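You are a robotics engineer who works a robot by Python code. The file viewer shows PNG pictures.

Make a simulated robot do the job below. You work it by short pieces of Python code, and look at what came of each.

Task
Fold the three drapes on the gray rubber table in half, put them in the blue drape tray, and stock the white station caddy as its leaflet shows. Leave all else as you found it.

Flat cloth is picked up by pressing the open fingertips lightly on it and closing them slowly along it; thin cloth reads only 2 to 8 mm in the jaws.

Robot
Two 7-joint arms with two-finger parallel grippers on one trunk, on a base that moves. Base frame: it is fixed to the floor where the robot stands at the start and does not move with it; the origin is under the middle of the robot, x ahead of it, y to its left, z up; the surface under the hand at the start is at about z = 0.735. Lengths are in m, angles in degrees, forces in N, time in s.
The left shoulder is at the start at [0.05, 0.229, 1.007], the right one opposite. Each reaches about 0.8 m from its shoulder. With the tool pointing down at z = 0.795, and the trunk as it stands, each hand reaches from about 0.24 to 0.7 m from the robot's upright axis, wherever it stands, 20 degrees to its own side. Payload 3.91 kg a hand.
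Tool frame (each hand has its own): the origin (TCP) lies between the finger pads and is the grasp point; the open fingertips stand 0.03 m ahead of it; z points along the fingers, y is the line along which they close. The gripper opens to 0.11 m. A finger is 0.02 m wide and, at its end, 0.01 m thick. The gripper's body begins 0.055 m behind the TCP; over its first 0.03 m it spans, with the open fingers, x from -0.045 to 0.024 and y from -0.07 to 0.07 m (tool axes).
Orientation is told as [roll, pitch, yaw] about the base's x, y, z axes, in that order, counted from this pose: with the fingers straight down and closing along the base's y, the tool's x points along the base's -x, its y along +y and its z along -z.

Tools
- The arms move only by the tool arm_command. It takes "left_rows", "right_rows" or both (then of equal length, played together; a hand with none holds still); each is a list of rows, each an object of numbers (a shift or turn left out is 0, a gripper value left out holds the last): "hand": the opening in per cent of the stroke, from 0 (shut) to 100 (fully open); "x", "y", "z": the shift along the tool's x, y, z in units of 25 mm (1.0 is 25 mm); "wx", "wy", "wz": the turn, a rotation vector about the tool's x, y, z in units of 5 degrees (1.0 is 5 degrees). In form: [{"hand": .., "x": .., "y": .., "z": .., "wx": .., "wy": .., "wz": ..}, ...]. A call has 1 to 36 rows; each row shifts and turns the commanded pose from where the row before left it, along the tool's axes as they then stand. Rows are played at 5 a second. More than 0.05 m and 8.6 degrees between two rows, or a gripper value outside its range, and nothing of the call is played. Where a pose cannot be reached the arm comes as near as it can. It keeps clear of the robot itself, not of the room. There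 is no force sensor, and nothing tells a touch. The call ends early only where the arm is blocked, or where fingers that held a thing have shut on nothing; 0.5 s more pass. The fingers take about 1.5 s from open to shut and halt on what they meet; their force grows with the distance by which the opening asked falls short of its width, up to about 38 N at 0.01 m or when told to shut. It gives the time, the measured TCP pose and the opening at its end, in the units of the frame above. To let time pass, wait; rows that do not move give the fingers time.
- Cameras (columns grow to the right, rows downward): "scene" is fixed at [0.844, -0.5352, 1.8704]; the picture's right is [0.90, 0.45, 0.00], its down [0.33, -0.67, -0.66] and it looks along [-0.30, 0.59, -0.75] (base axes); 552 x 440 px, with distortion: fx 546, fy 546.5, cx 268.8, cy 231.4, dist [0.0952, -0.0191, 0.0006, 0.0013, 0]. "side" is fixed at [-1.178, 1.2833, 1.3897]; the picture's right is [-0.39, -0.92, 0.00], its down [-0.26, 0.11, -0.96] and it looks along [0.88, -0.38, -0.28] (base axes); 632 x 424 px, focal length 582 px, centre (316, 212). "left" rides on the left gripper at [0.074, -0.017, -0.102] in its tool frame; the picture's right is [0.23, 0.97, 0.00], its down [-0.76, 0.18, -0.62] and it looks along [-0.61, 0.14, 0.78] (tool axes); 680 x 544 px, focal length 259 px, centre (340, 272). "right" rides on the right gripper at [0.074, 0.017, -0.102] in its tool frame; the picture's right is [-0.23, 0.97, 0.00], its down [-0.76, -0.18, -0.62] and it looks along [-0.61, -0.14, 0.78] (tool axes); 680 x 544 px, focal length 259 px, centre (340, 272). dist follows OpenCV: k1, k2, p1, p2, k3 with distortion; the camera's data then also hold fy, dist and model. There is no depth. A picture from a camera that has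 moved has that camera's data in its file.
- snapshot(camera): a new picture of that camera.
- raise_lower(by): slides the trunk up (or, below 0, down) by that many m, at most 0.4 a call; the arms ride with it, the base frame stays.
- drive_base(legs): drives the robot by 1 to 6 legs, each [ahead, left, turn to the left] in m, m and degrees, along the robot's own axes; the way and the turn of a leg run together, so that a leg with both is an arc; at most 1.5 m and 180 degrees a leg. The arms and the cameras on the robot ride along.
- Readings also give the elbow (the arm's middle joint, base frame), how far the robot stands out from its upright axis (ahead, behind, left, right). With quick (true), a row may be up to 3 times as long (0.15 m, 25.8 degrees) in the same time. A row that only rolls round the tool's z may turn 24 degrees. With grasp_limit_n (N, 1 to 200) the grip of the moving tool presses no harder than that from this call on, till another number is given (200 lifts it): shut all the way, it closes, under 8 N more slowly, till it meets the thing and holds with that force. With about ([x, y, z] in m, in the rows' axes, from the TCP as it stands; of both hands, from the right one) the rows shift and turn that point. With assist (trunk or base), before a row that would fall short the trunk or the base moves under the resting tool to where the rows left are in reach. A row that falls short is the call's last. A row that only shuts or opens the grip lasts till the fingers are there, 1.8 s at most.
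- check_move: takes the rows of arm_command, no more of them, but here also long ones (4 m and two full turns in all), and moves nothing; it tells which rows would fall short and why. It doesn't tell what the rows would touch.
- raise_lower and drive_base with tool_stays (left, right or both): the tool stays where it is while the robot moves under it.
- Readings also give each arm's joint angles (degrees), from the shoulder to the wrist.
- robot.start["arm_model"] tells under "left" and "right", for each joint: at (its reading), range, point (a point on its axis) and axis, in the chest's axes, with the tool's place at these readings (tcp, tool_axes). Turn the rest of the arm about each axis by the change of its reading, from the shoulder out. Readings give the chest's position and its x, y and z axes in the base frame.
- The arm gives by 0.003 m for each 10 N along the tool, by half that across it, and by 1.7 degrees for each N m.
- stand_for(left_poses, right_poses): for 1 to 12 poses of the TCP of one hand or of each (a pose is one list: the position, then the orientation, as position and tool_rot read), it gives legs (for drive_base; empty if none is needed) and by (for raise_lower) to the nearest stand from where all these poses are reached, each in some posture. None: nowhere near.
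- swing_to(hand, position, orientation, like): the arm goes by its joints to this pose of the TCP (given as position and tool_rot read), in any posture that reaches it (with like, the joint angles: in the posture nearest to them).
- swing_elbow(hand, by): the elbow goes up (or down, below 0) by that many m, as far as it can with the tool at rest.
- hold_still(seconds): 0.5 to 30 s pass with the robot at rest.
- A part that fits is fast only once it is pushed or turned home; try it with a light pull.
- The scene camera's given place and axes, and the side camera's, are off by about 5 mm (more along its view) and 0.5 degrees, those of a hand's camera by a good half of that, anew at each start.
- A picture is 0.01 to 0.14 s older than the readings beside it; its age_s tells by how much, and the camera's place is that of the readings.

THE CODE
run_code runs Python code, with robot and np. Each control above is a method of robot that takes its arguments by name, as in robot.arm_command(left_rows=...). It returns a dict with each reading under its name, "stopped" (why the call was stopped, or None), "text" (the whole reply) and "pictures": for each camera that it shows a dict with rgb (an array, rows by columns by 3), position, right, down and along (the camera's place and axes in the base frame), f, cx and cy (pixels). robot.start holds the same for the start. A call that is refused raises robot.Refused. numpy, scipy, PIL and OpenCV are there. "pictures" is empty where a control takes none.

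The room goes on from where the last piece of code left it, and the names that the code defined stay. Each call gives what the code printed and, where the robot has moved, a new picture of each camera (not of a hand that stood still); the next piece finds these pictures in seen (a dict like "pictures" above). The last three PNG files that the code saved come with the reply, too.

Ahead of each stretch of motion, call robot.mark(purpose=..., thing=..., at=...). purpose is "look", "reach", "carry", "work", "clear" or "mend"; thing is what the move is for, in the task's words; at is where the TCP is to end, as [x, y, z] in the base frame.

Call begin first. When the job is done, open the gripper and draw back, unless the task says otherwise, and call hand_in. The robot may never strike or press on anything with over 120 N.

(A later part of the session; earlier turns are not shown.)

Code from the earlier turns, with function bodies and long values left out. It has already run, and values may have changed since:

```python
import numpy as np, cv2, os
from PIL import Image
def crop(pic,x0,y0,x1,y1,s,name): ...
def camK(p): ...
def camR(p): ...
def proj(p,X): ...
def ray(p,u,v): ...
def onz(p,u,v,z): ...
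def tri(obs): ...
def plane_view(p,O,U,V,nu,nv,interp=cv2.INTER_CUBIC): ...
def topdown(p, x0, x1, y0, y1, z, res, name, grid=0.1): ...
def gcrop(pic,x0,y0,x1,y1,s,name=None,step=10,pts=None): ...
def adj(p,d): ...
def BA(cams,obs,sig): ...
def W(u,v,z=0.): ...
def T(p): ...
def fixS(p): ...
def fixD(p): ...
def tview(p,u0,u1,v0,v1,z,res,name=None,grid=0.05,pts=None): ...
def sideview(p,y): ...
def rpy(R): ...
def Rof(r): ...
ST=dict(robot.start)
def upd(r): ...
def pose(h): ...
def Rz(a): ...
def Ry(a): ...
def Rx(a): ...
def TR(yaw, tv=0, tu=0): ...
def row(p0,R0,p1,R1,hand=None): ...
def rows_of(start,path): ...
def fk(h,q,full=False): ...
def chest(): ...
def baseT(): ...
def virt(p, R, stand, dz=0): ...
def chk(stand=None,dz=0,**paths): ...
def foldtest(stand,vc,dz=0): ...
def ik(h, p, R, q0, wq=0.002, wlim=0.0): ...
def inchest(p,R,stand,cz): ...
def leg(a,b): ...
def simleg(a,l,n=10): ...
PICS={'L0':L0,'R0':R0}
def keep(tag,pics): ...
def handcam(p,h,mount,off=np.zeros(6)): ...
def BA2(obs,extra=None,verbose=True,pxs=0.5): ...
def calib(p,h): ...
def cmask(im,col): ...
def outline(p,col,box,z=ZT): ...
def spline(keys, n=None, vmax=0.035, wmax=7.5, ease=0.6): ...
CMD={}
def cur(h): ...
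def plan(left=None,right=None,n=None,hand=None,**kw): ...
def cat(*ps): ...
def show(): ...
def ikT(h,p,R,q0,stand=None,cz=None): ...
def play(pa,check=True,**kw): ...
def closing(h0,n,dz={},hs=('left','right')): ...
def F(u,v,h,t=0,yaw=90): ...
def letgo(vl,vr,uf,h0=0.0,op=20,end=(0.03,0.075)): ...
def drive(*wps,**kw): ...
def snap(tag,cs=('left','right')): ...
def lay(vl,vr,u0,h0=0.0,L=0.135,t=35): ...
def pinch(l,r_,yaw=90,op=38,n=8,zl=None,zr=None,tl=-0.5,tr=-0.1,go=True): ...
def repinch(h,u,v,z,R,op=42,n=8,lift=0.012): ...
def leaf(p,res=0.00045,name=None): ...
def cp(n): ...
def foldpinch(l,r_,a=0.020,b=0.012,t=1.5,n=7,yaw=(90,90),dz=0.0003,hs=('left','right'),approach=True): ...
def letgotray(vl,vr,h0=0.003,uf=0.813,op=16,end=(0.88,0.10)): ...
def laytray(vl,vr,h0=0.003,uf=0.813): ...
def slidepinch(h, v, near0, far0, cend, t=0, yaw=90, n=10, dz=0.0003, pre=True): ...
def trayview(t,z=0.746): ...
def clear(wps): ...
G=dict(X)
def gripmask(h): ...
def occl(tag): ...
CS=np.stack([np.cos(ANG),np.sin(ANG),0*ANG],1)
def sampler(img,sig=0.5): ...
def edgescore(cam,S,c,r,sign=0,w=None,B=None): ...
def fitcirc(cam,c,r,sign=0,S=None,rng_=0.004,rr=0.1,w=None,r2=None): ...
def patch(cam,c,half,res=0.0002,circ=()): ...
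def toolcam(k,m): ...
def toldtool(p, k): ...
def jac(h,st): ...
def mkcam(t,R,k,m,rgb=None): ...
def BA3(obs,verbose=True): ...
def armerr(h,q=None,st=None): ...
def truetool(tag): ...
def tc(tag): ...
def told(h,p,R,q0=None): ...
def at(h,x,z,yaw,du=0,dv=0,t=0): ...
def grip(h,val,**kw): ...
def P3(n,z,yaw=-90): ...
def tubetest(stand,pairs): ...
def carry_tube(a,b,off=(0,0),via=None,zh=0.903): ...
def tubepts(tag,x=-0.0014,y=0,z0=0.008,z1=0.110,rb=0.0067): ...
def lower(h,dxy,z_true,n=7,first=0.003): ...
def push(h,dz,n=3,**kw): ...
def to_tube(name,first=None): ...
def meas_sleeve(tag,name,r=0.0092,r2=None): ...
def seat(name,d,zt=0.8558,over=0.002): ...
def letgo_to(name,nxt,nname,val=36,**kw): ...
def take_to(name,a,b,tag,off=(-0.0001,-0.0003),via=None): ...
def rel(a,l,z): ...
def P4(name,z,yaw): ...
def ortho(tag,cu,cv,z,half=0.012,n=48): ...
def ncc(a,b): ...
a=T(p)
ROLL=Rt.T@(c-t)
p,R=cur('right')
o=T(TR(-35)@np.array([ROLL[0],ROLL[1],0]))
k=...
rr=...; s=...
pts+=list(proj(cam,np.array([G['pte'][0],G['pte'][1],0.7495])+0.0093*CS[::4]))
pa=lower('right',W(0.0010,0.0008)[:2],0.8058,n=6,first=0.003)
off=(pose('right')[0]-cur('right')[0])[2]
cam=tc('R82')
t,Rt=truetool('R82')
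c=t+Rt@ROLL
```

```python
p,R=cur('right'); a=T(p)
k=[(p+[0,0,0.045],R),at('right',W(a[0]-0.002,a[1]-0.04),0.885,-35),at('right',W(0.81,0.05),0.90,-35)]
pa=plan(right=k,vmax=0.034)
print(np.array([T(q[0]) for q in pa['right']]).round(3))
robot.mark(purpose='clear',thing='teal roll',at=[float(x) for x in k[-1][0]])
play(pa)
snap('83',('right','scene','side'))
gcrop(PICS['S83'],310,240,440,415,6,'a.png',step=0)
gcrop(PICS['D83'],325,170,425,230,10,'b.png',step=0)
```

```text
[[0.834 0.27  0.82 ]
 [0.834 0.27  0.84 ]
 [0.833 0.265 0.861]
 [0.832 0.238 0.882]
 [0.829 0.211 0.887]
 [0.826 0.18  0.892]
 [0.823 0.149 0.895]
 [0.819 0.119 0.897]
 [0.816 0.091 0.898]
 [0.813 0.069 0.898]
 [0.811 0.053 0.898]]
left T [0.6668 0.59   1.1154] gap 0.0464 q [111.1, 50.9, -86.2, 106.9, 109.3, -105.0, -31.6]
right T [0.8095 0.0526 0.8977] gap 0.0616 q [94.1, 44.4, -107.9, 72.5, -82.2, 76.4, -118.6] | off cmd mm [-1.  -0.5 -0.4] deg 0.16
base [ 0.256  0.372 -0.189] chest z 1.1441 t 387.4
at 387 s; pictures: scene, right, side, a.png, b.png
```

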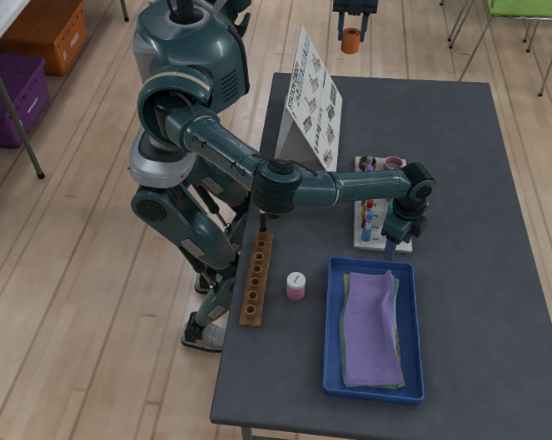

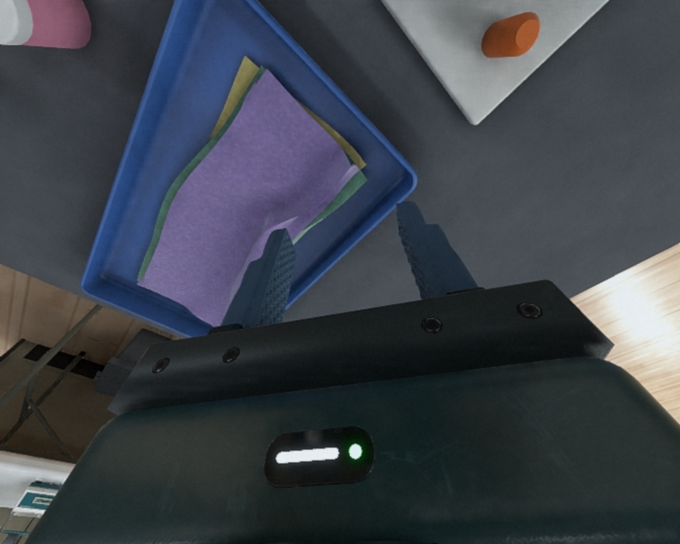

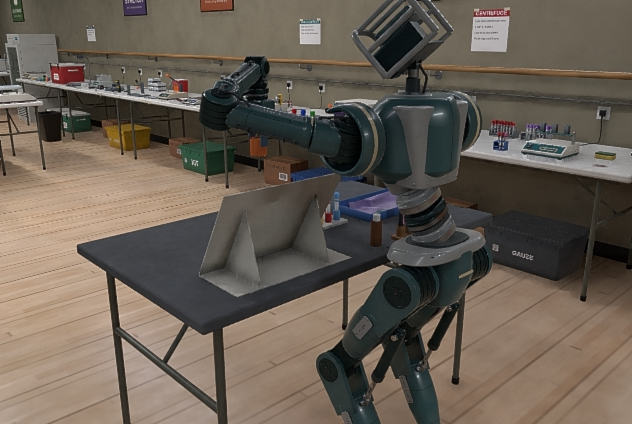

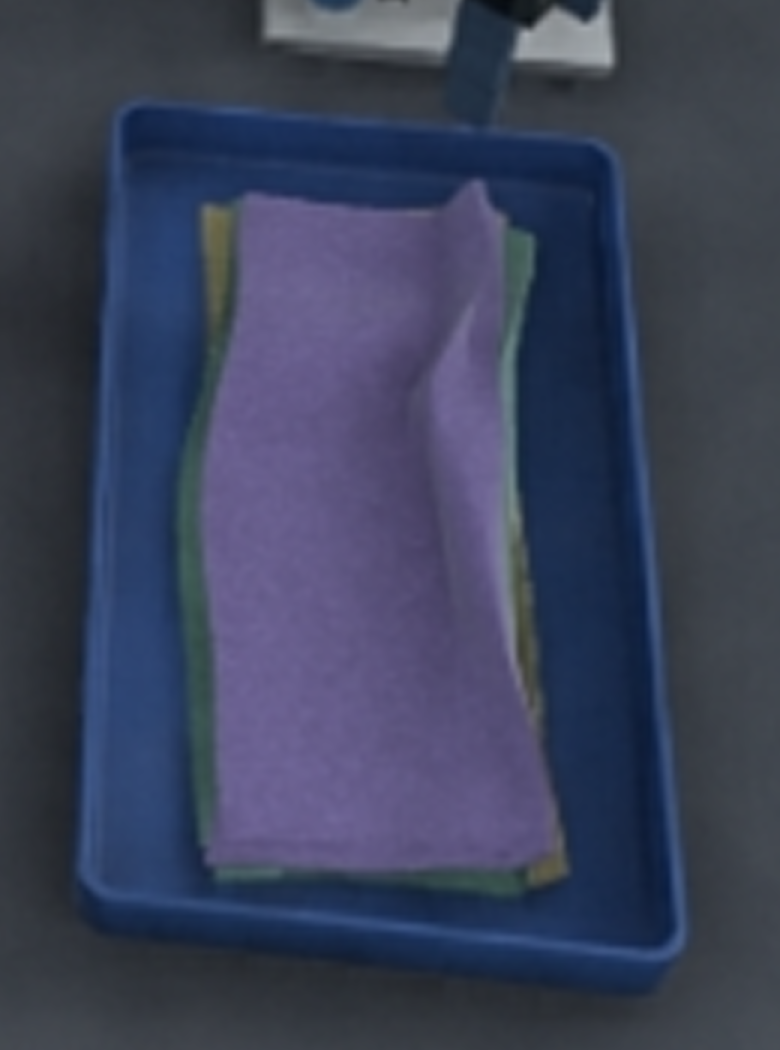

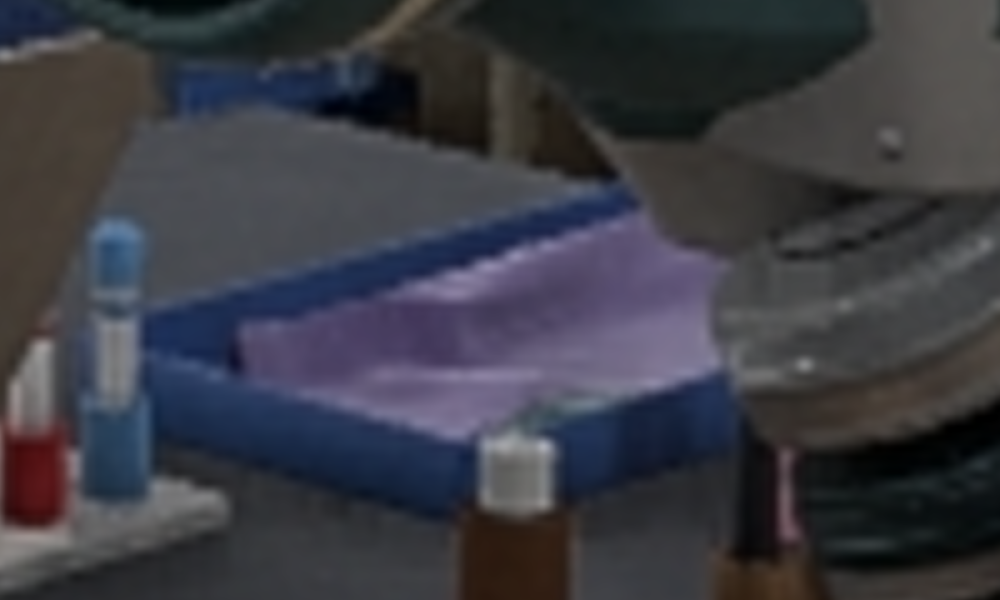

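```python
gcrop(PICS['R83'],200,100,420,300,5,'a.png',step=10)
gcrop(PICS['S83'],360,255,420,375,9,'b.png',step=10)
gcrop(PICS['R81'],20,220,260,420,4.5,'c.png',step=20)
```

```text
at 387 s; pictures: a.png, b.png, c.png
```

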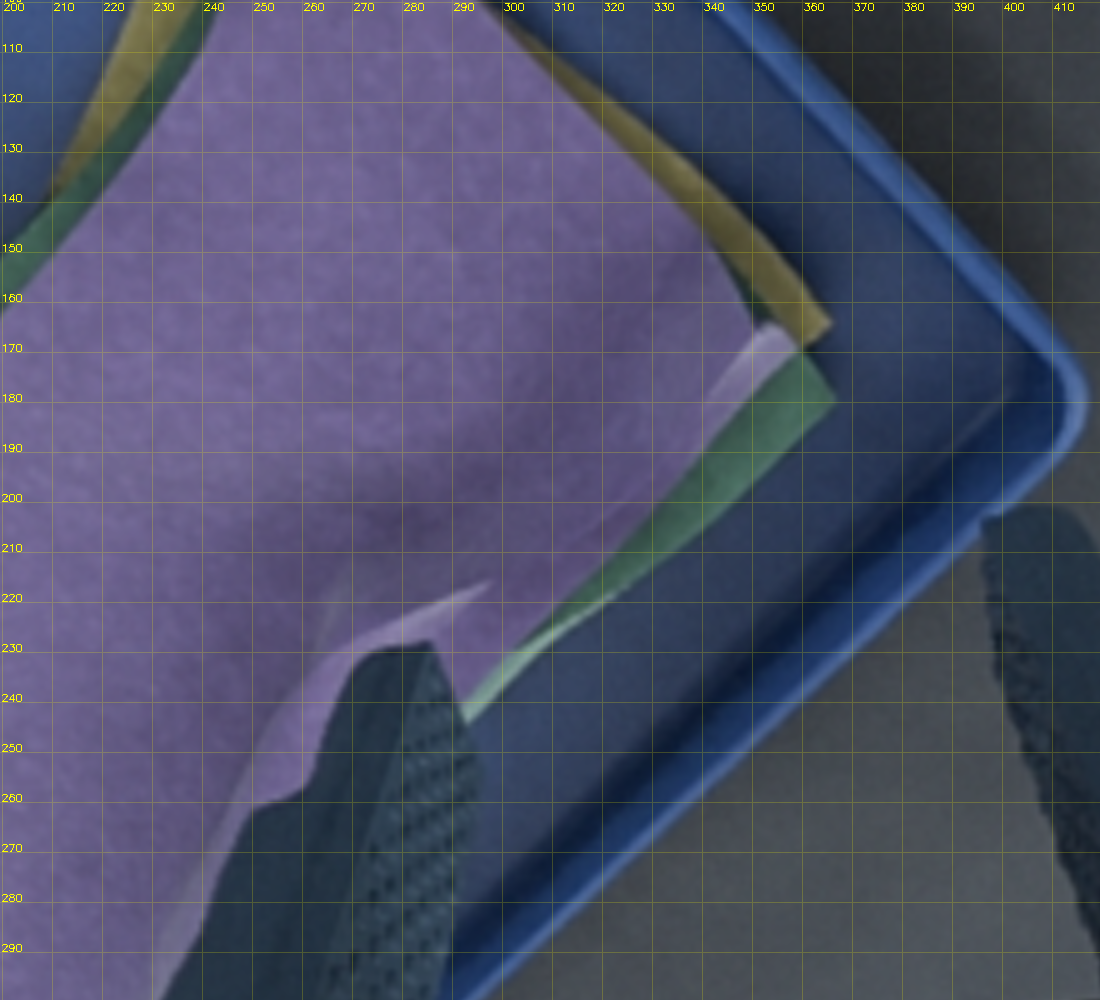

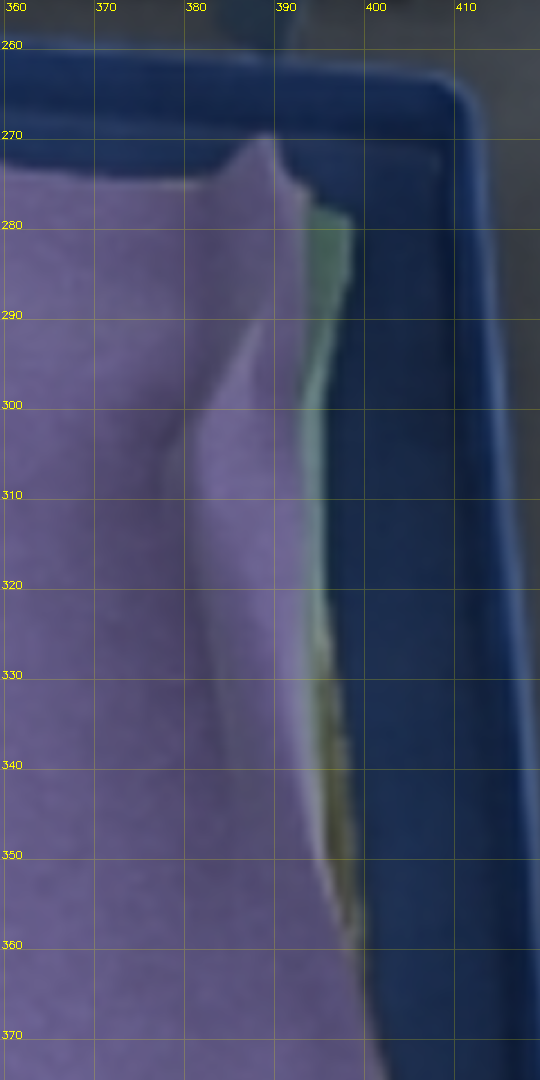

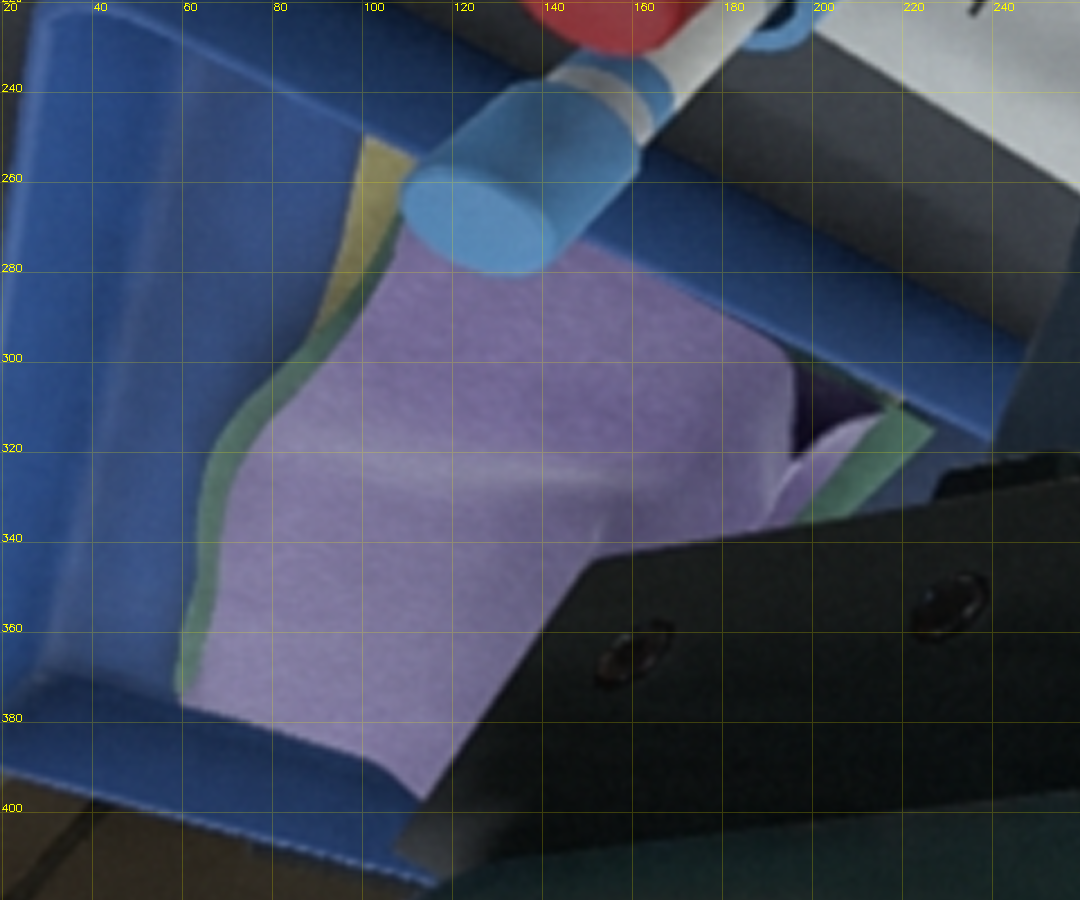

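```python
S_,R3,R1=tc('S83'),tc('R83'),tc('R81')
for nm,obs in (('end',[(S_,389,269.8),(R3,349,167),(R1,194,323)]),('foot',[(S_,393.3,276),(R3,358.5,169),(R1,216,312)]),('apex',[(S_,388.5,289.5),(R3,297,216)]),('knee',[(S_,381.5,302),(R3,266,230)]),
               ('corner',[(S_,351,272.5),(R3,266,70)]),('green',[(S_,398.8,278.8),(R3,366.5,179.5),(R1,227,315)])):
    X,e=tri(obs); print(nm,T(X).round(4),e)
```

```text
end [0.8074 0.0595 0.7776] [[0.2, 0.0], [-0.3, -0.5], [-0.0, 0.1]]
foot [0.8215 0.0598 0.7533] [[0.0, 0.1], [0.7, -0.1], [-0.6, 0.0]]
apex [ 0.8019 -0.004   0.7828] [[-0.6, 0.0], [1.1, 1.0]]
knee [ 0.7871 -0.0384  0.7783] [[0.1, 0.0], [-0.2, -0.2]]
corner [0.7169 0.0638 0.7469] [[-0.2, -0.1], [0.5, 0.8]]
green [0.8354 0.0568 0.748 ] [[-0.1, 0.1], [0.3, -0.3], [-0.0, 0.3]]
at 387 s; pictures: none, as the robot has not moved
```

```python
def tipat(u,v,z,yaw=-14): return at('right',W(u,v),z+0.03,yaw)
k=[tipat(0.775,0.012,0.805),tipat(0.770,0.005,0.777),tipat(0.792,0.0,0.766),tipat(0.806,-0.003,0.757),tipat(0.808,-0.003,0.751)]
pa1=plan(right=k[:2],vmax=0.03)
CM=CMD['right']; CMD['right']=k[1]; pa2=plan(right=k[2:],n=7); CMD['right']=CM
pa=cat(pa1,pa2); print(np.array([T(q[0]) for q in pa['right']]).round(3))
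robot.mark(purpose='work',thing='purple drape',at=[float(x) for x in k[-1][0]])
play(pa)
snap('84',('right','scene'))
gcrop(PICS['S84'],310,240,440,415,6,'a.png',step=0)
p,R=cur('right'); pa=plan(right=[(p+[0,0,0.03],R),(p+W(-0.005,-0.01,0.115),R)],vmax=0.03)
robot.mark(purpose='clear',thing='purple drape',at=[float(x) for x in pa['right'][-1][0]])
play(pa)
snap('85',('right','scene','side'))
gcrop(PICS['S85'],310,240,440,415,6,'b.png',step=0)
Image.fromarray(PICS['R84']['rgb']).save('c.png')
```

```text
[[0.804 0.046 0.89 ]
 [0.793 0.035 0.876]
 [0.783 0.024 0.856]
 [0.776 0.016 0.836]
 [0.772 0.01  0.817]
 [0.771 0.008 0.805]
 [0.774 0.007 0.803]
 [0.78  0.006 0.801]
 [0.788 0.004 0.797]
 [0.796 0.002 0.792]
 [0.804 0.    0.788]
 [0.808 0.    0.783]
 [0.809 0.    0.779]]
left T [0.6667 0.5899 1.1155] gap 0.0464 q [111.1, 50.9, -86.3, 107.0, 109.2, -105.0, -31.5]
right T [8.079e-01 5.000e-04 7.781e-01] gap 0.0616 q [79.4, 42.7, -107.5, 58.5, -83.3, 64.7, -150.5] | off cmd mm [-0.9  0.4 -1. ] deg 0.17
base [ 0.256  0.372 -0.189] chest z 1.1441 t 390.4
left T [0.6667 0.5899 1.1154] gap 0.0464 q [111.0, 50.9, -86.3, 107.1, 109.1, -104.9, -31.5]
right T [ 0.8027 -0.0104  0.8932] gap 0.0616 q [92.7, 50.0, -107.0, 69.4, -82.7, 76.6, -147.9] | off cmd mm [-1.1 -0.4 -0.9] deg 0.17
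base [ 0.256  0.372 -0.189] chest z 1.1452 t 392.1
at 392 s; pictures: scene, right, side, a.png, b.png, c.png
```

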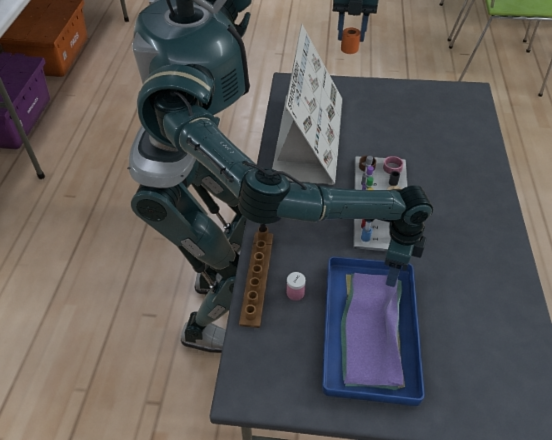

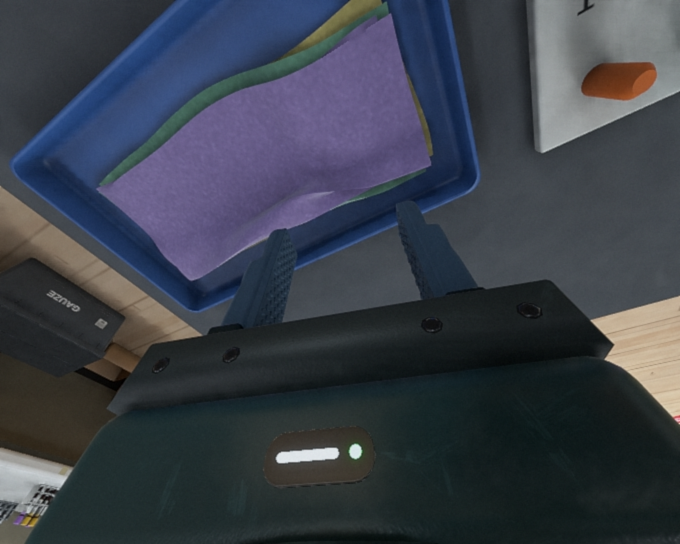

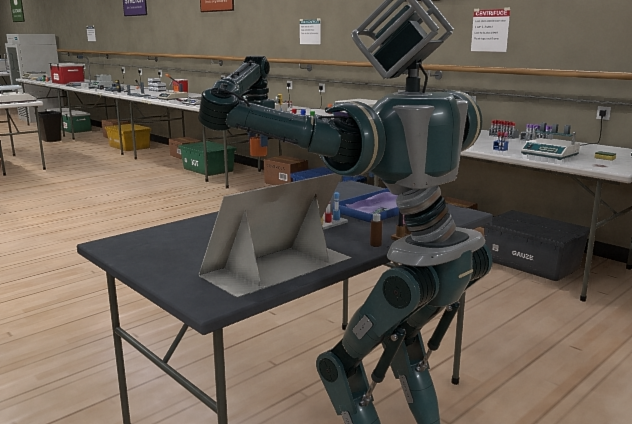

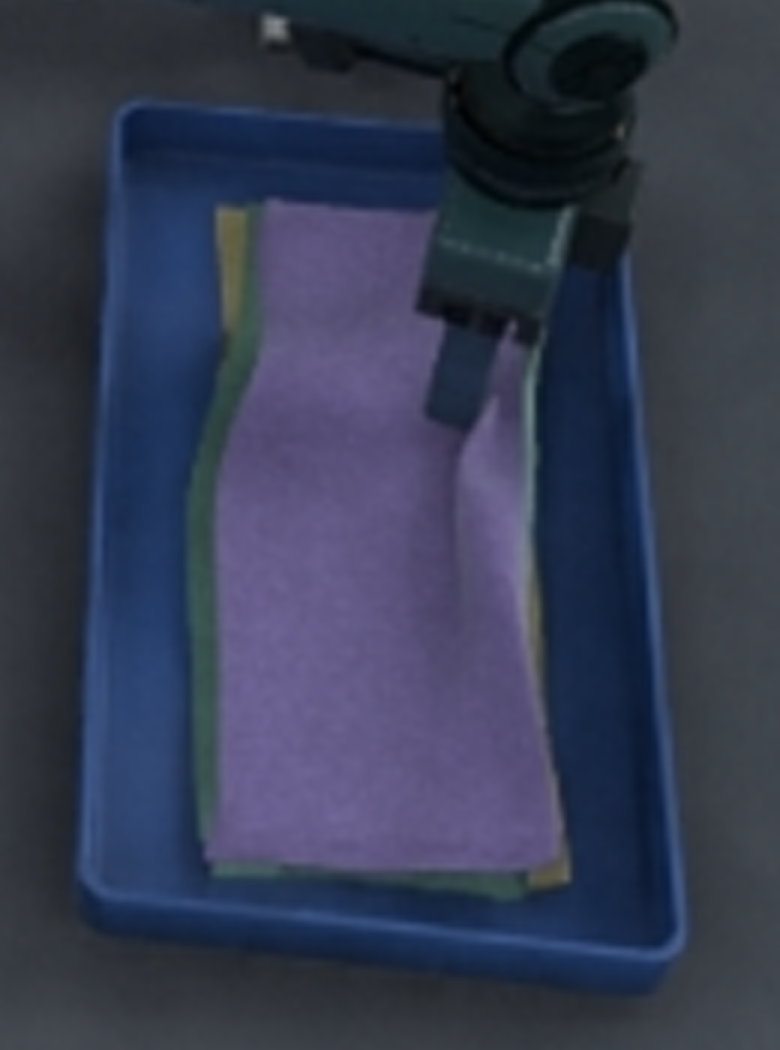

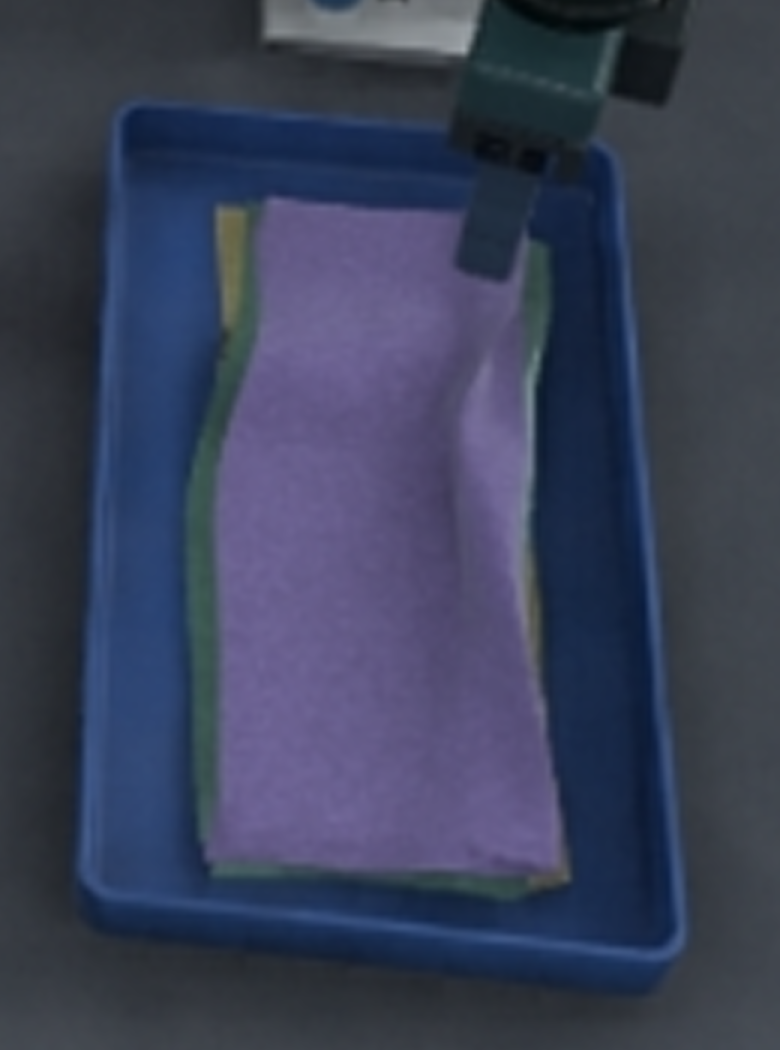

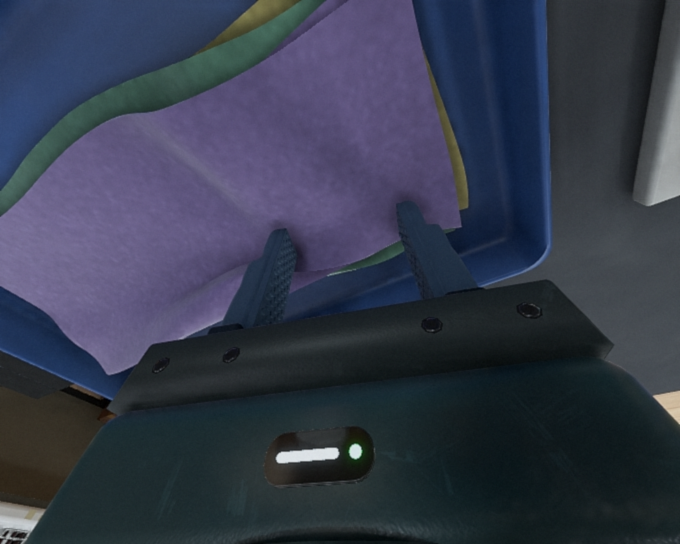

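```python
gcrop(PICS['R85'],200,90,450,290,4.4,'a.png',step=10)
gcrop(PICS['S85'],360,255,420,375,9,'b.png',step=10)
gcrop(PICS['D85'],325,170,425,230,10,'c.png',step=10)
```

```text
at 392 s; pictures: a.png, b.png, c.png
```

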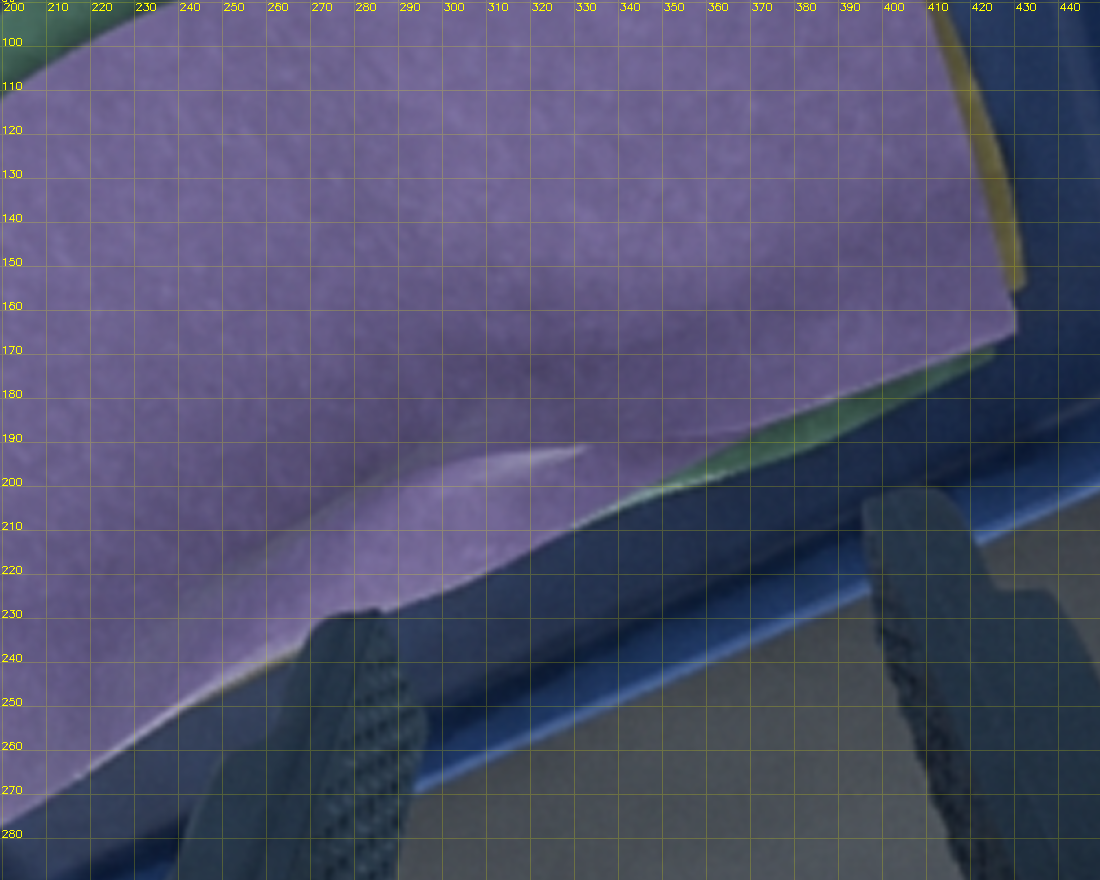

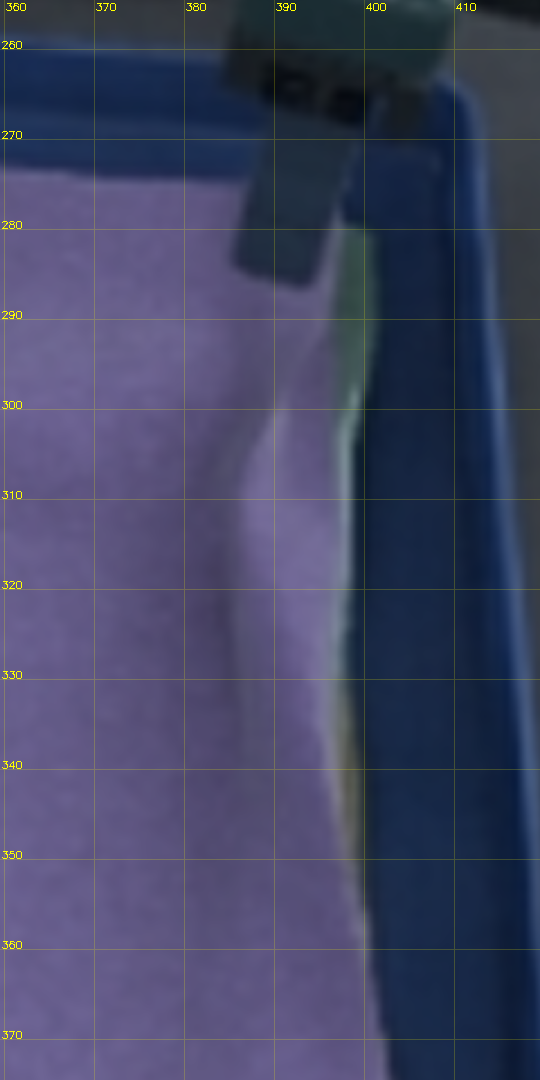

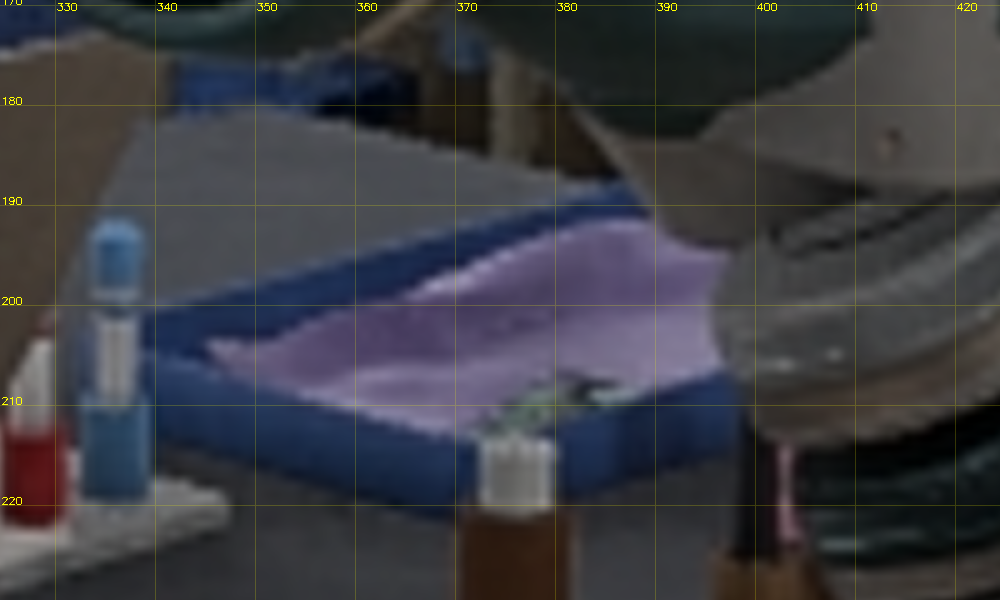

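```python
S_,R5,D_=tc('S85'),tc('R85'),tc('D85')
for nm,obs in (('apex',[(S_,391,298.5),(R5,333,191)]),('knee',[(S_,386.5,309),(R5,297,197)]),('end',[(D_,345,203.7),(R5,430.5,165)])):
    X,e=tri(obs); print(nm,T(X).round(4),e)
# silhouette of the ridge in the side picture, cut with planes u=const
def onu(cam,px,py,u):
    r=T(ray(cam,px,py)); o=T(cam['position']); return o+r*(u-o[0])/r[0]
for px in ((345,203.7),(350,203.8),(355,201.5),(360,199.8),(365,198.8),(370,196.8),(375,194.2),(380,192.3),(385,191.5),(389,191.7),(394,194.5)):
    print(px,[onu(D_,*px,u).round(3).tolist() for u in (0.80,0.82)])
```

```text
apex [ 0.8084 -0.0253  0.777 ] [[-0.4, 0.1], [0.6, 0.9]]
knee [ 0.7976 -0.0562  0.7776] [[-0.1, 0.0], [0.2, 0.3]]
end [0.8294 0.0579 0.7658] [[-0.1, -0.1], [-0.5, -0.3]]
(345, 203.7) [[0.8, 0.087, 0.778], [0.82, 0.067, 0.769]]
(350, 203.8) [[0.8, 0.06, 0.772], [0.82, 0.039, 0.763]]
(355, 201.5) [[0.8, 0.032, 0.775], [0.82, 0.011, 0.767]]
(360, 199.8) [[0.8, 0.004, 0.777], [0.82, -0.017, 0.769]]
(365, 198.8) [[0.8, -0.024, 0.775], [0.82, -0.046, 0.767]]
(370, 196.8) [[0.8, -0.053, 0.778], [0.82, -0.076, 0.77]]
(375, 194.2) [[0.8, -0.083, 0.783], [0.82, -0.105, 0.775]]
(380, 192.3) [[0.8, -0.112, 0.785], [0.82, -0.136, 0.777]]
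(385, 191.5) [[0.8, -0.143, 0.783], [0.82, -0.167, 0.775]]
(389, 191.7) [[0.8, -0.168, 0.778], [0.82, -0.192, 0.77]]
(394, 194.5) [[0.8, -0.201, 0.76], [0.82, -0.225, 0.751]]
at 392 s; pictures: none, as the robot has not moved
```

```python
def lefttest(stand,yaw=-90,yp=None):
    yp=yaw if yp is None else yp
    out=[]
    seqs={'po':[P4('po',0.92,yaw),P4('po',0.807,yaw)],
          'jar':[P4('po',0.92,yaw),P4('jar',0.89,yp),P4('jar',0.803,yp),P4('jar',0.93,yp),P4('pink',0.93,yaw),P4('pink',0.817,yaw)],
          'bot':[P4('pink',0.92,yaw),P4('bot',0.92,yp),P4('bot',0.84,yp),P4('bot',0.93,yp),P4('brn',0.93,yaw),P4('brn',0.85,yaw)],
          'mk':[P4('brn',0.92,yaw),P4('mk',0.93,yp),P4('mk',0.884,yp),P4('mk',0.99,yp),P4('blk',0.99,yaw),P4('blk',0.884,yaw)]}
    for k,s in seqs.items(): out.append(k+': '+chk(stand,left=s)[:200])
    return '\n'.join(out)
for st in ((0.245,0.11,0),(0.245,0.07,0)):
    print(st); print(lefttest(st))
    for n,z in(('po',0.807),('jar',0.803),('pink',0.817),('bot',0.84),('brn',0.85),('mk',0.884),('blk',0.884)):
        q,e,el=ikT('left',*P4(n,z,-90),[88,15,-107,70,85,-72,-30],stand=st); print('  ',n,np.round(q),round(e,1),np.round(el,3))
print(robot.start['arm_model']['left']['range'])
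```

```text
(0.245, 0.11, 0)
po: every row is in reach
jar: every row is in reach
bot: every row is in reach
mk: every row is in reach
   po [  80.    7. -103.   46.   92.  -73.  -50.] 0.0 [ 0.354  0.25  -0.06 ]
   jar [  79.   -8. -108.   86.   80.  -73.    6.] 0.0 [ 0.348  0.169 -0.062]
   pink [  81.   38. -102.   51.   96.  -72.  -77.] 0.0 [ 0.303  0.403 -0.045]
   bot [  84.   44. -113.  139.   65.  -76.    9.] 0.0 [ 0.284  0.43  -0.035]
   brn [  89.   54. -107.   81.   92.  -72.  -63.] 0.0 [ 0.248  0.468 -0.011]
   mk [  88.   20. -105.  134.   78.  -80.   26.] 0.0 [ 0.348  0.314 -0.014]
   blk [  89.   37. -102.   62.   95.  -78.  -65.] 0.0 [ 0.311  0.398 -0.01 ]
(0.245, 0.07, 0)
po: every row is in reach
jar: every row is in reach
bot: left hand would fall short: row 2, 3, 4 (row 2: joint 4 at its end (1 is at the shoulder); short by 0.019 m and 0.0 degrees; another posture of the arm reaches the last pose; with assist the robot loo
mk: every row is in reach
   po [  80.   14. -103.   51.   92.  -72.  -52.] 0.0 [ 0.351  0.283 -0.056]
   jar [  80.   -0. -108.   94.   78.  -73.    7.] 0.0 [ 0.354  0.208 -0.06 ]
   pink [  80.   39. -101.   46.   97.  -72.  -84.] 0.0 [ 0.299  0.409 -0.049]
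   bot [  84.   54. -115.  141.   65.  -75.    1.] 1.1 [ 0.246  0.469 -0.028]
   brn [  88.   57. -107.   77.   93.  -72.  -70.] 0.0 [ 0.236  0.477 -0.012]
   mk [  89.   29. -107.  140.   76.  -80.   23.] 0.0 [ 0.331  0.361 -0.013]
   blk [  88.   39. -102.   59.   96.  -78.  -71.] 0.0 [ 0.302  0.411 -0.011]
[[-66.0, 170.0], [-23.0, 147.0], [-147.0, 147.0], [2.0, 144.0], [-164.0, 164.0], [-115.0, 115.0], [-172.0, 172.0]]
at 392 s; pictures: scene, side
```

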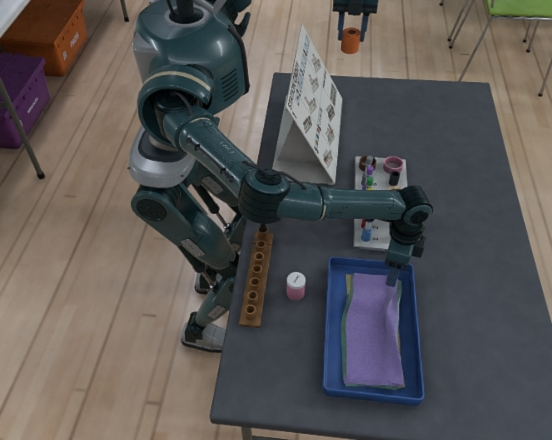

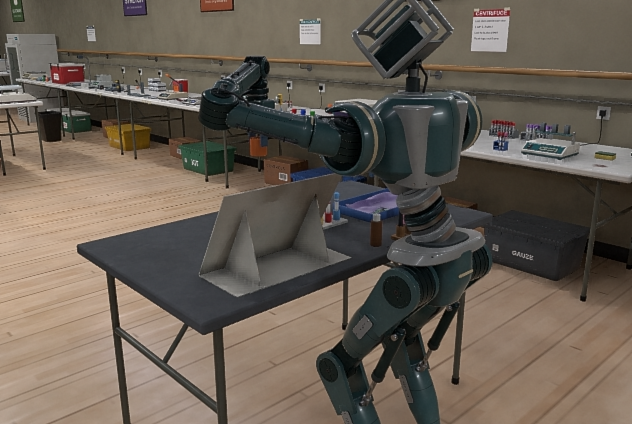

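```python
B_=(0.245,0.12,0)
clear([baseT(),B_])
robot.mark(purpose='carry',thing='orange roll',at=[float(G['po'][0]),float(G['po'][1]),0.807])
r=drive(B_)
snap('86',('left','scene'))
cam=tc('L86'); t,Rt=truetool('L86')
# the roll's top in the hand, and the caddy as seen from here
Pt=lambda x:t+Rt@np.array(x)
c,rr,s=fitcirc(cam,Pt([0,0,0.0075]),0.0115,+1,rng_=0.003); ROLL=Rt.T@(c-t); print('roll in tool',ROLL.round(4),rr,s,'tool',T(t).round(4))
pts=list(proj(cam,c+0.0115*CS[::4]))+list(proj(cam,c+0.0237*CS[::2]))+list(proj(cam,c+Rt@[0,0,0.05]+0.0237*CS[::2]))
for n,r_ in(('blk',0.0102),('pink',0.025),('brn',0.0215),('pt',0.0067)): pts+=list(proj(cam,G[n]+r_*CS[::4]))
gcrop(PICS['L86'],260,50,500,320,4,'a.png',step=0,pts=pts)
```

```text
leg [-0.01  -0.252  0.189]
   [0.25, 0.31, -0.14] table 0.17 knee 0.39 hands [0.66, 0.53] [0.8, -0.07] elbows [0.5, 0.76] [0.52, -0.15]
   [0.25, 0.25, -0.09] table 0.17 knee 0.33 hands [0.66, 0.46] [0.8, -0.14] elbows [0.5, 0.7] [0.51, -0.21]
   [0.25, 0.18, -0.05] table 0.18 knee 0.26 hands [0.66, 0.4] [0.8, -0.2] elbows [0.49, 0.64] [0.51, -0.27]
   [0.25, 0.12, 0.0] table 0.18 knee 0.20 hands [0.66, 0.34] [0.79, -0.26] elbows [0.49, 0.58] [0.51, -0.33]
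left T [0.6567 0.3348 1.1151] gap 0.0464 q [111.0, 50.9, -86.3, 107.1, 109.1, -104.9, -31.5]
right T [ 0.7903 -0.2659  0.8933] gap 0.0616 q [92.7, 49.9, -107.0, 69.3, -82.7, 76.6, -147.9]
base [ 0.245  0.118 -0.413] chest z 1.1454 t 395.0
roll in tool [-0.0005  0.      0.0075] 0.011423845076531847 6.163614084552248 tool [0.6577 0.3356 1.1133]
at 395 s; pictures: scene, right, left, side, a.png
```

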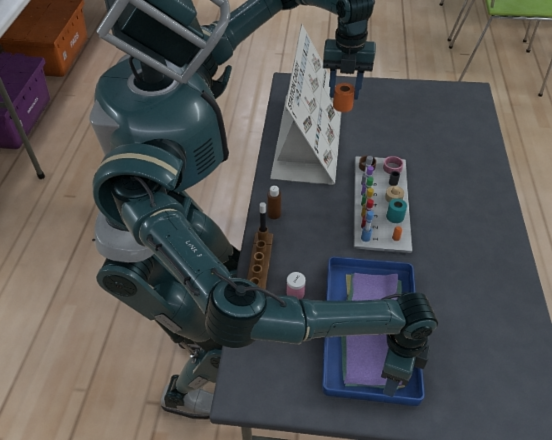

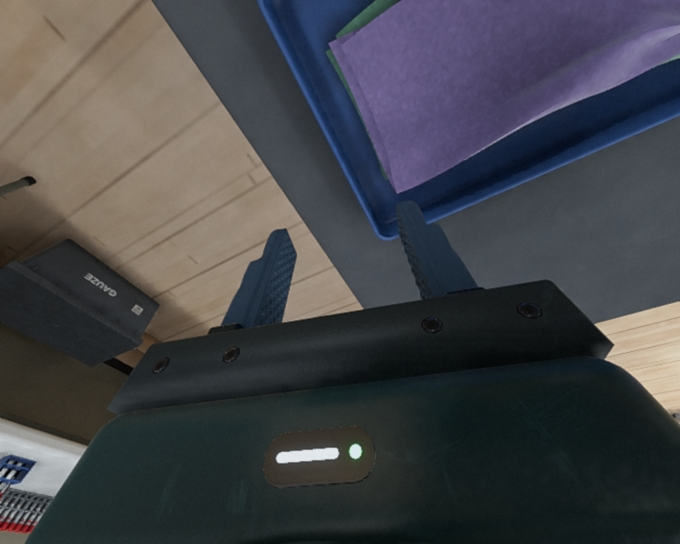

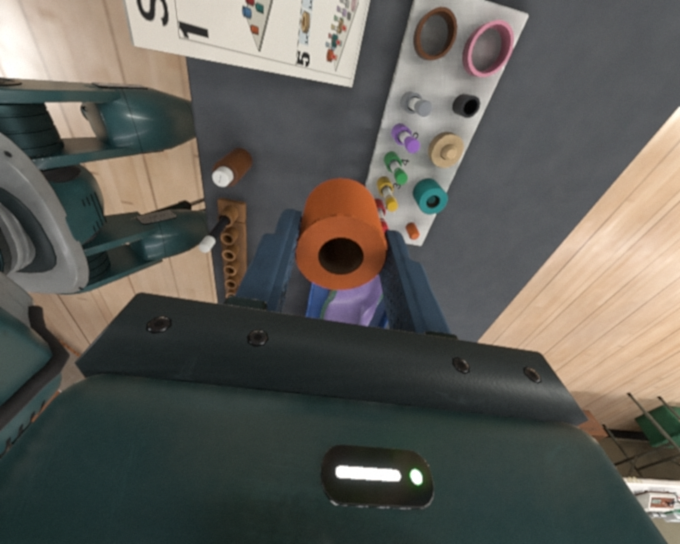

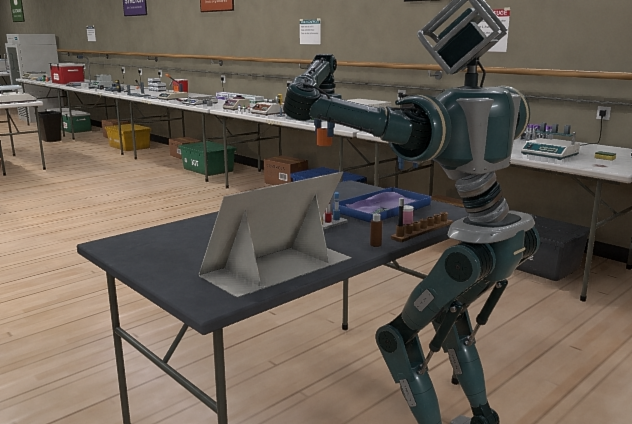

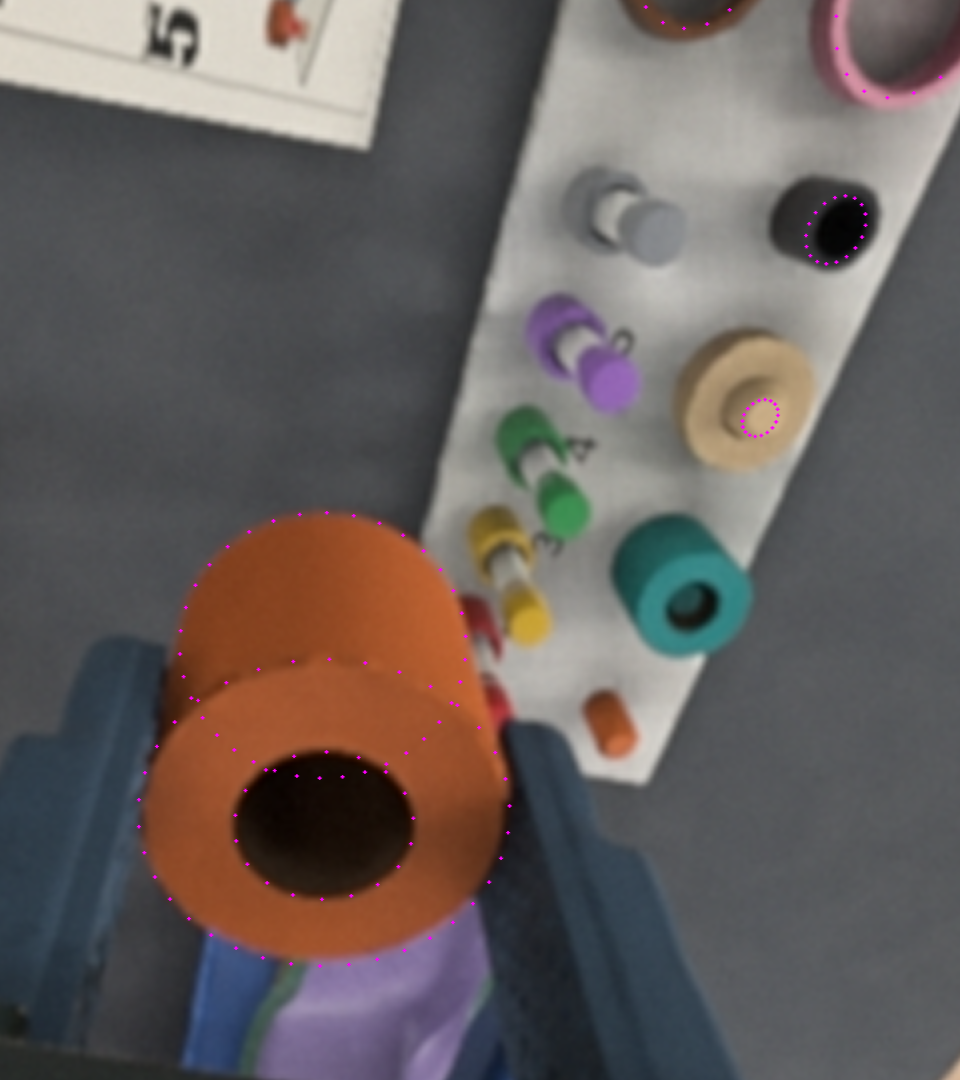

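```python
k=[at('left',W(0.77,0.245),0.985,-90),at('left',W(0.825,0.198),0.905,-90),at('left','po',0.856,-90,0.0003,-0.0015+0.0005)]
pa=plan(left=k,vmax=0.034)
print(np.array([T(q[0]) for q in pa['left']]).round(3))
robot.mark(purpose='carry',thing='orange roll',at=[float(G['po'][0]),float(G['po'][1]),0.807])
play(pa)
print('elbow',T(ST['left_elbow']).round(3))
snap('87',('left','scene'))
cam=tc('L87'); t,Rt=truetool('L87'); print('hole at',T(t+Rt@(ROLL+[0,0,0.05])).round(4),'peg',T(G['po']).round(4))
pts=[]
for n,z,r_,sg in(('pt',0.7884,0.0067,0),('pte',0.799,0.0117,1),('blk',0.784,0.0102,1)):
    g=np.array([G[n][0],G[n][1],z]); cc,rr,s=fitcirc(cam,g,r_,sg,rng_=0.003); print(n,(T(cc-g)[:2]*1000).round(1),rr,s)
    pts+=list(proj(cam,cc+r_*CS[::4]))
pts+=list(proj(cam,np.array([G['po'][0],G['po'][1],0.7495])+W(0.0003,-0.0015)+0.0095*CS[::4]))
gcrop(PICS['L87'],140,0,560,330,2.5,'a.png',step=0,pts=pts)
```

```text
[[0.665 0.329 1.107]
 [0.676 0.32  1.096]
 [0.69  0.31  1.082]
 [0.706 0.297 1.064]
 [0.723 0.283 1.044]
 [0.742 0.269 1.022]
 [0.76  0.253 0.999]
 [0.779 0.238 0.976]
 [0.798 0.222 0.953]
 [0.815 0.208 0.931]
 [0.825 0.199 0.91 ]
 [0.83  0.195 0.889]
 [0.832 0.193 0.872]
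 [0.834 0.192 0.858]]
left T [0.8342 0.1915 0.8578] gap 0.0464 q [83.3, 9.4, -98.0, 51.0, 90.5, -78.8, -47.4] | off cmd mm [ 0.5 -0.6 -0.6] deg 0.27
right T [ 0.7904 -0.2666  0.8933] gap 0.0616 q [92.8, 49.9, -107.0, 69.3, -82.7, 76.7, -147.8]
base [ 0.245  0.118 -0.413] chest z 1.1448 t 398.2
elbow [0.603 0.374 1.106]
hole at [0.8342 0.1919 0.798 ] peg [0.8329 0.1923 0.7886]
pt [-0.3  6.1] 0.006030000000000001 2.2844277118093803
pte [1.  2.6] 0.011523634055329154 6.403404994570252
blk [0.9 1.8] 0.010442576199370172 0.6206287471520393
at 398 s; pictures: scene, left, side, a.png
```

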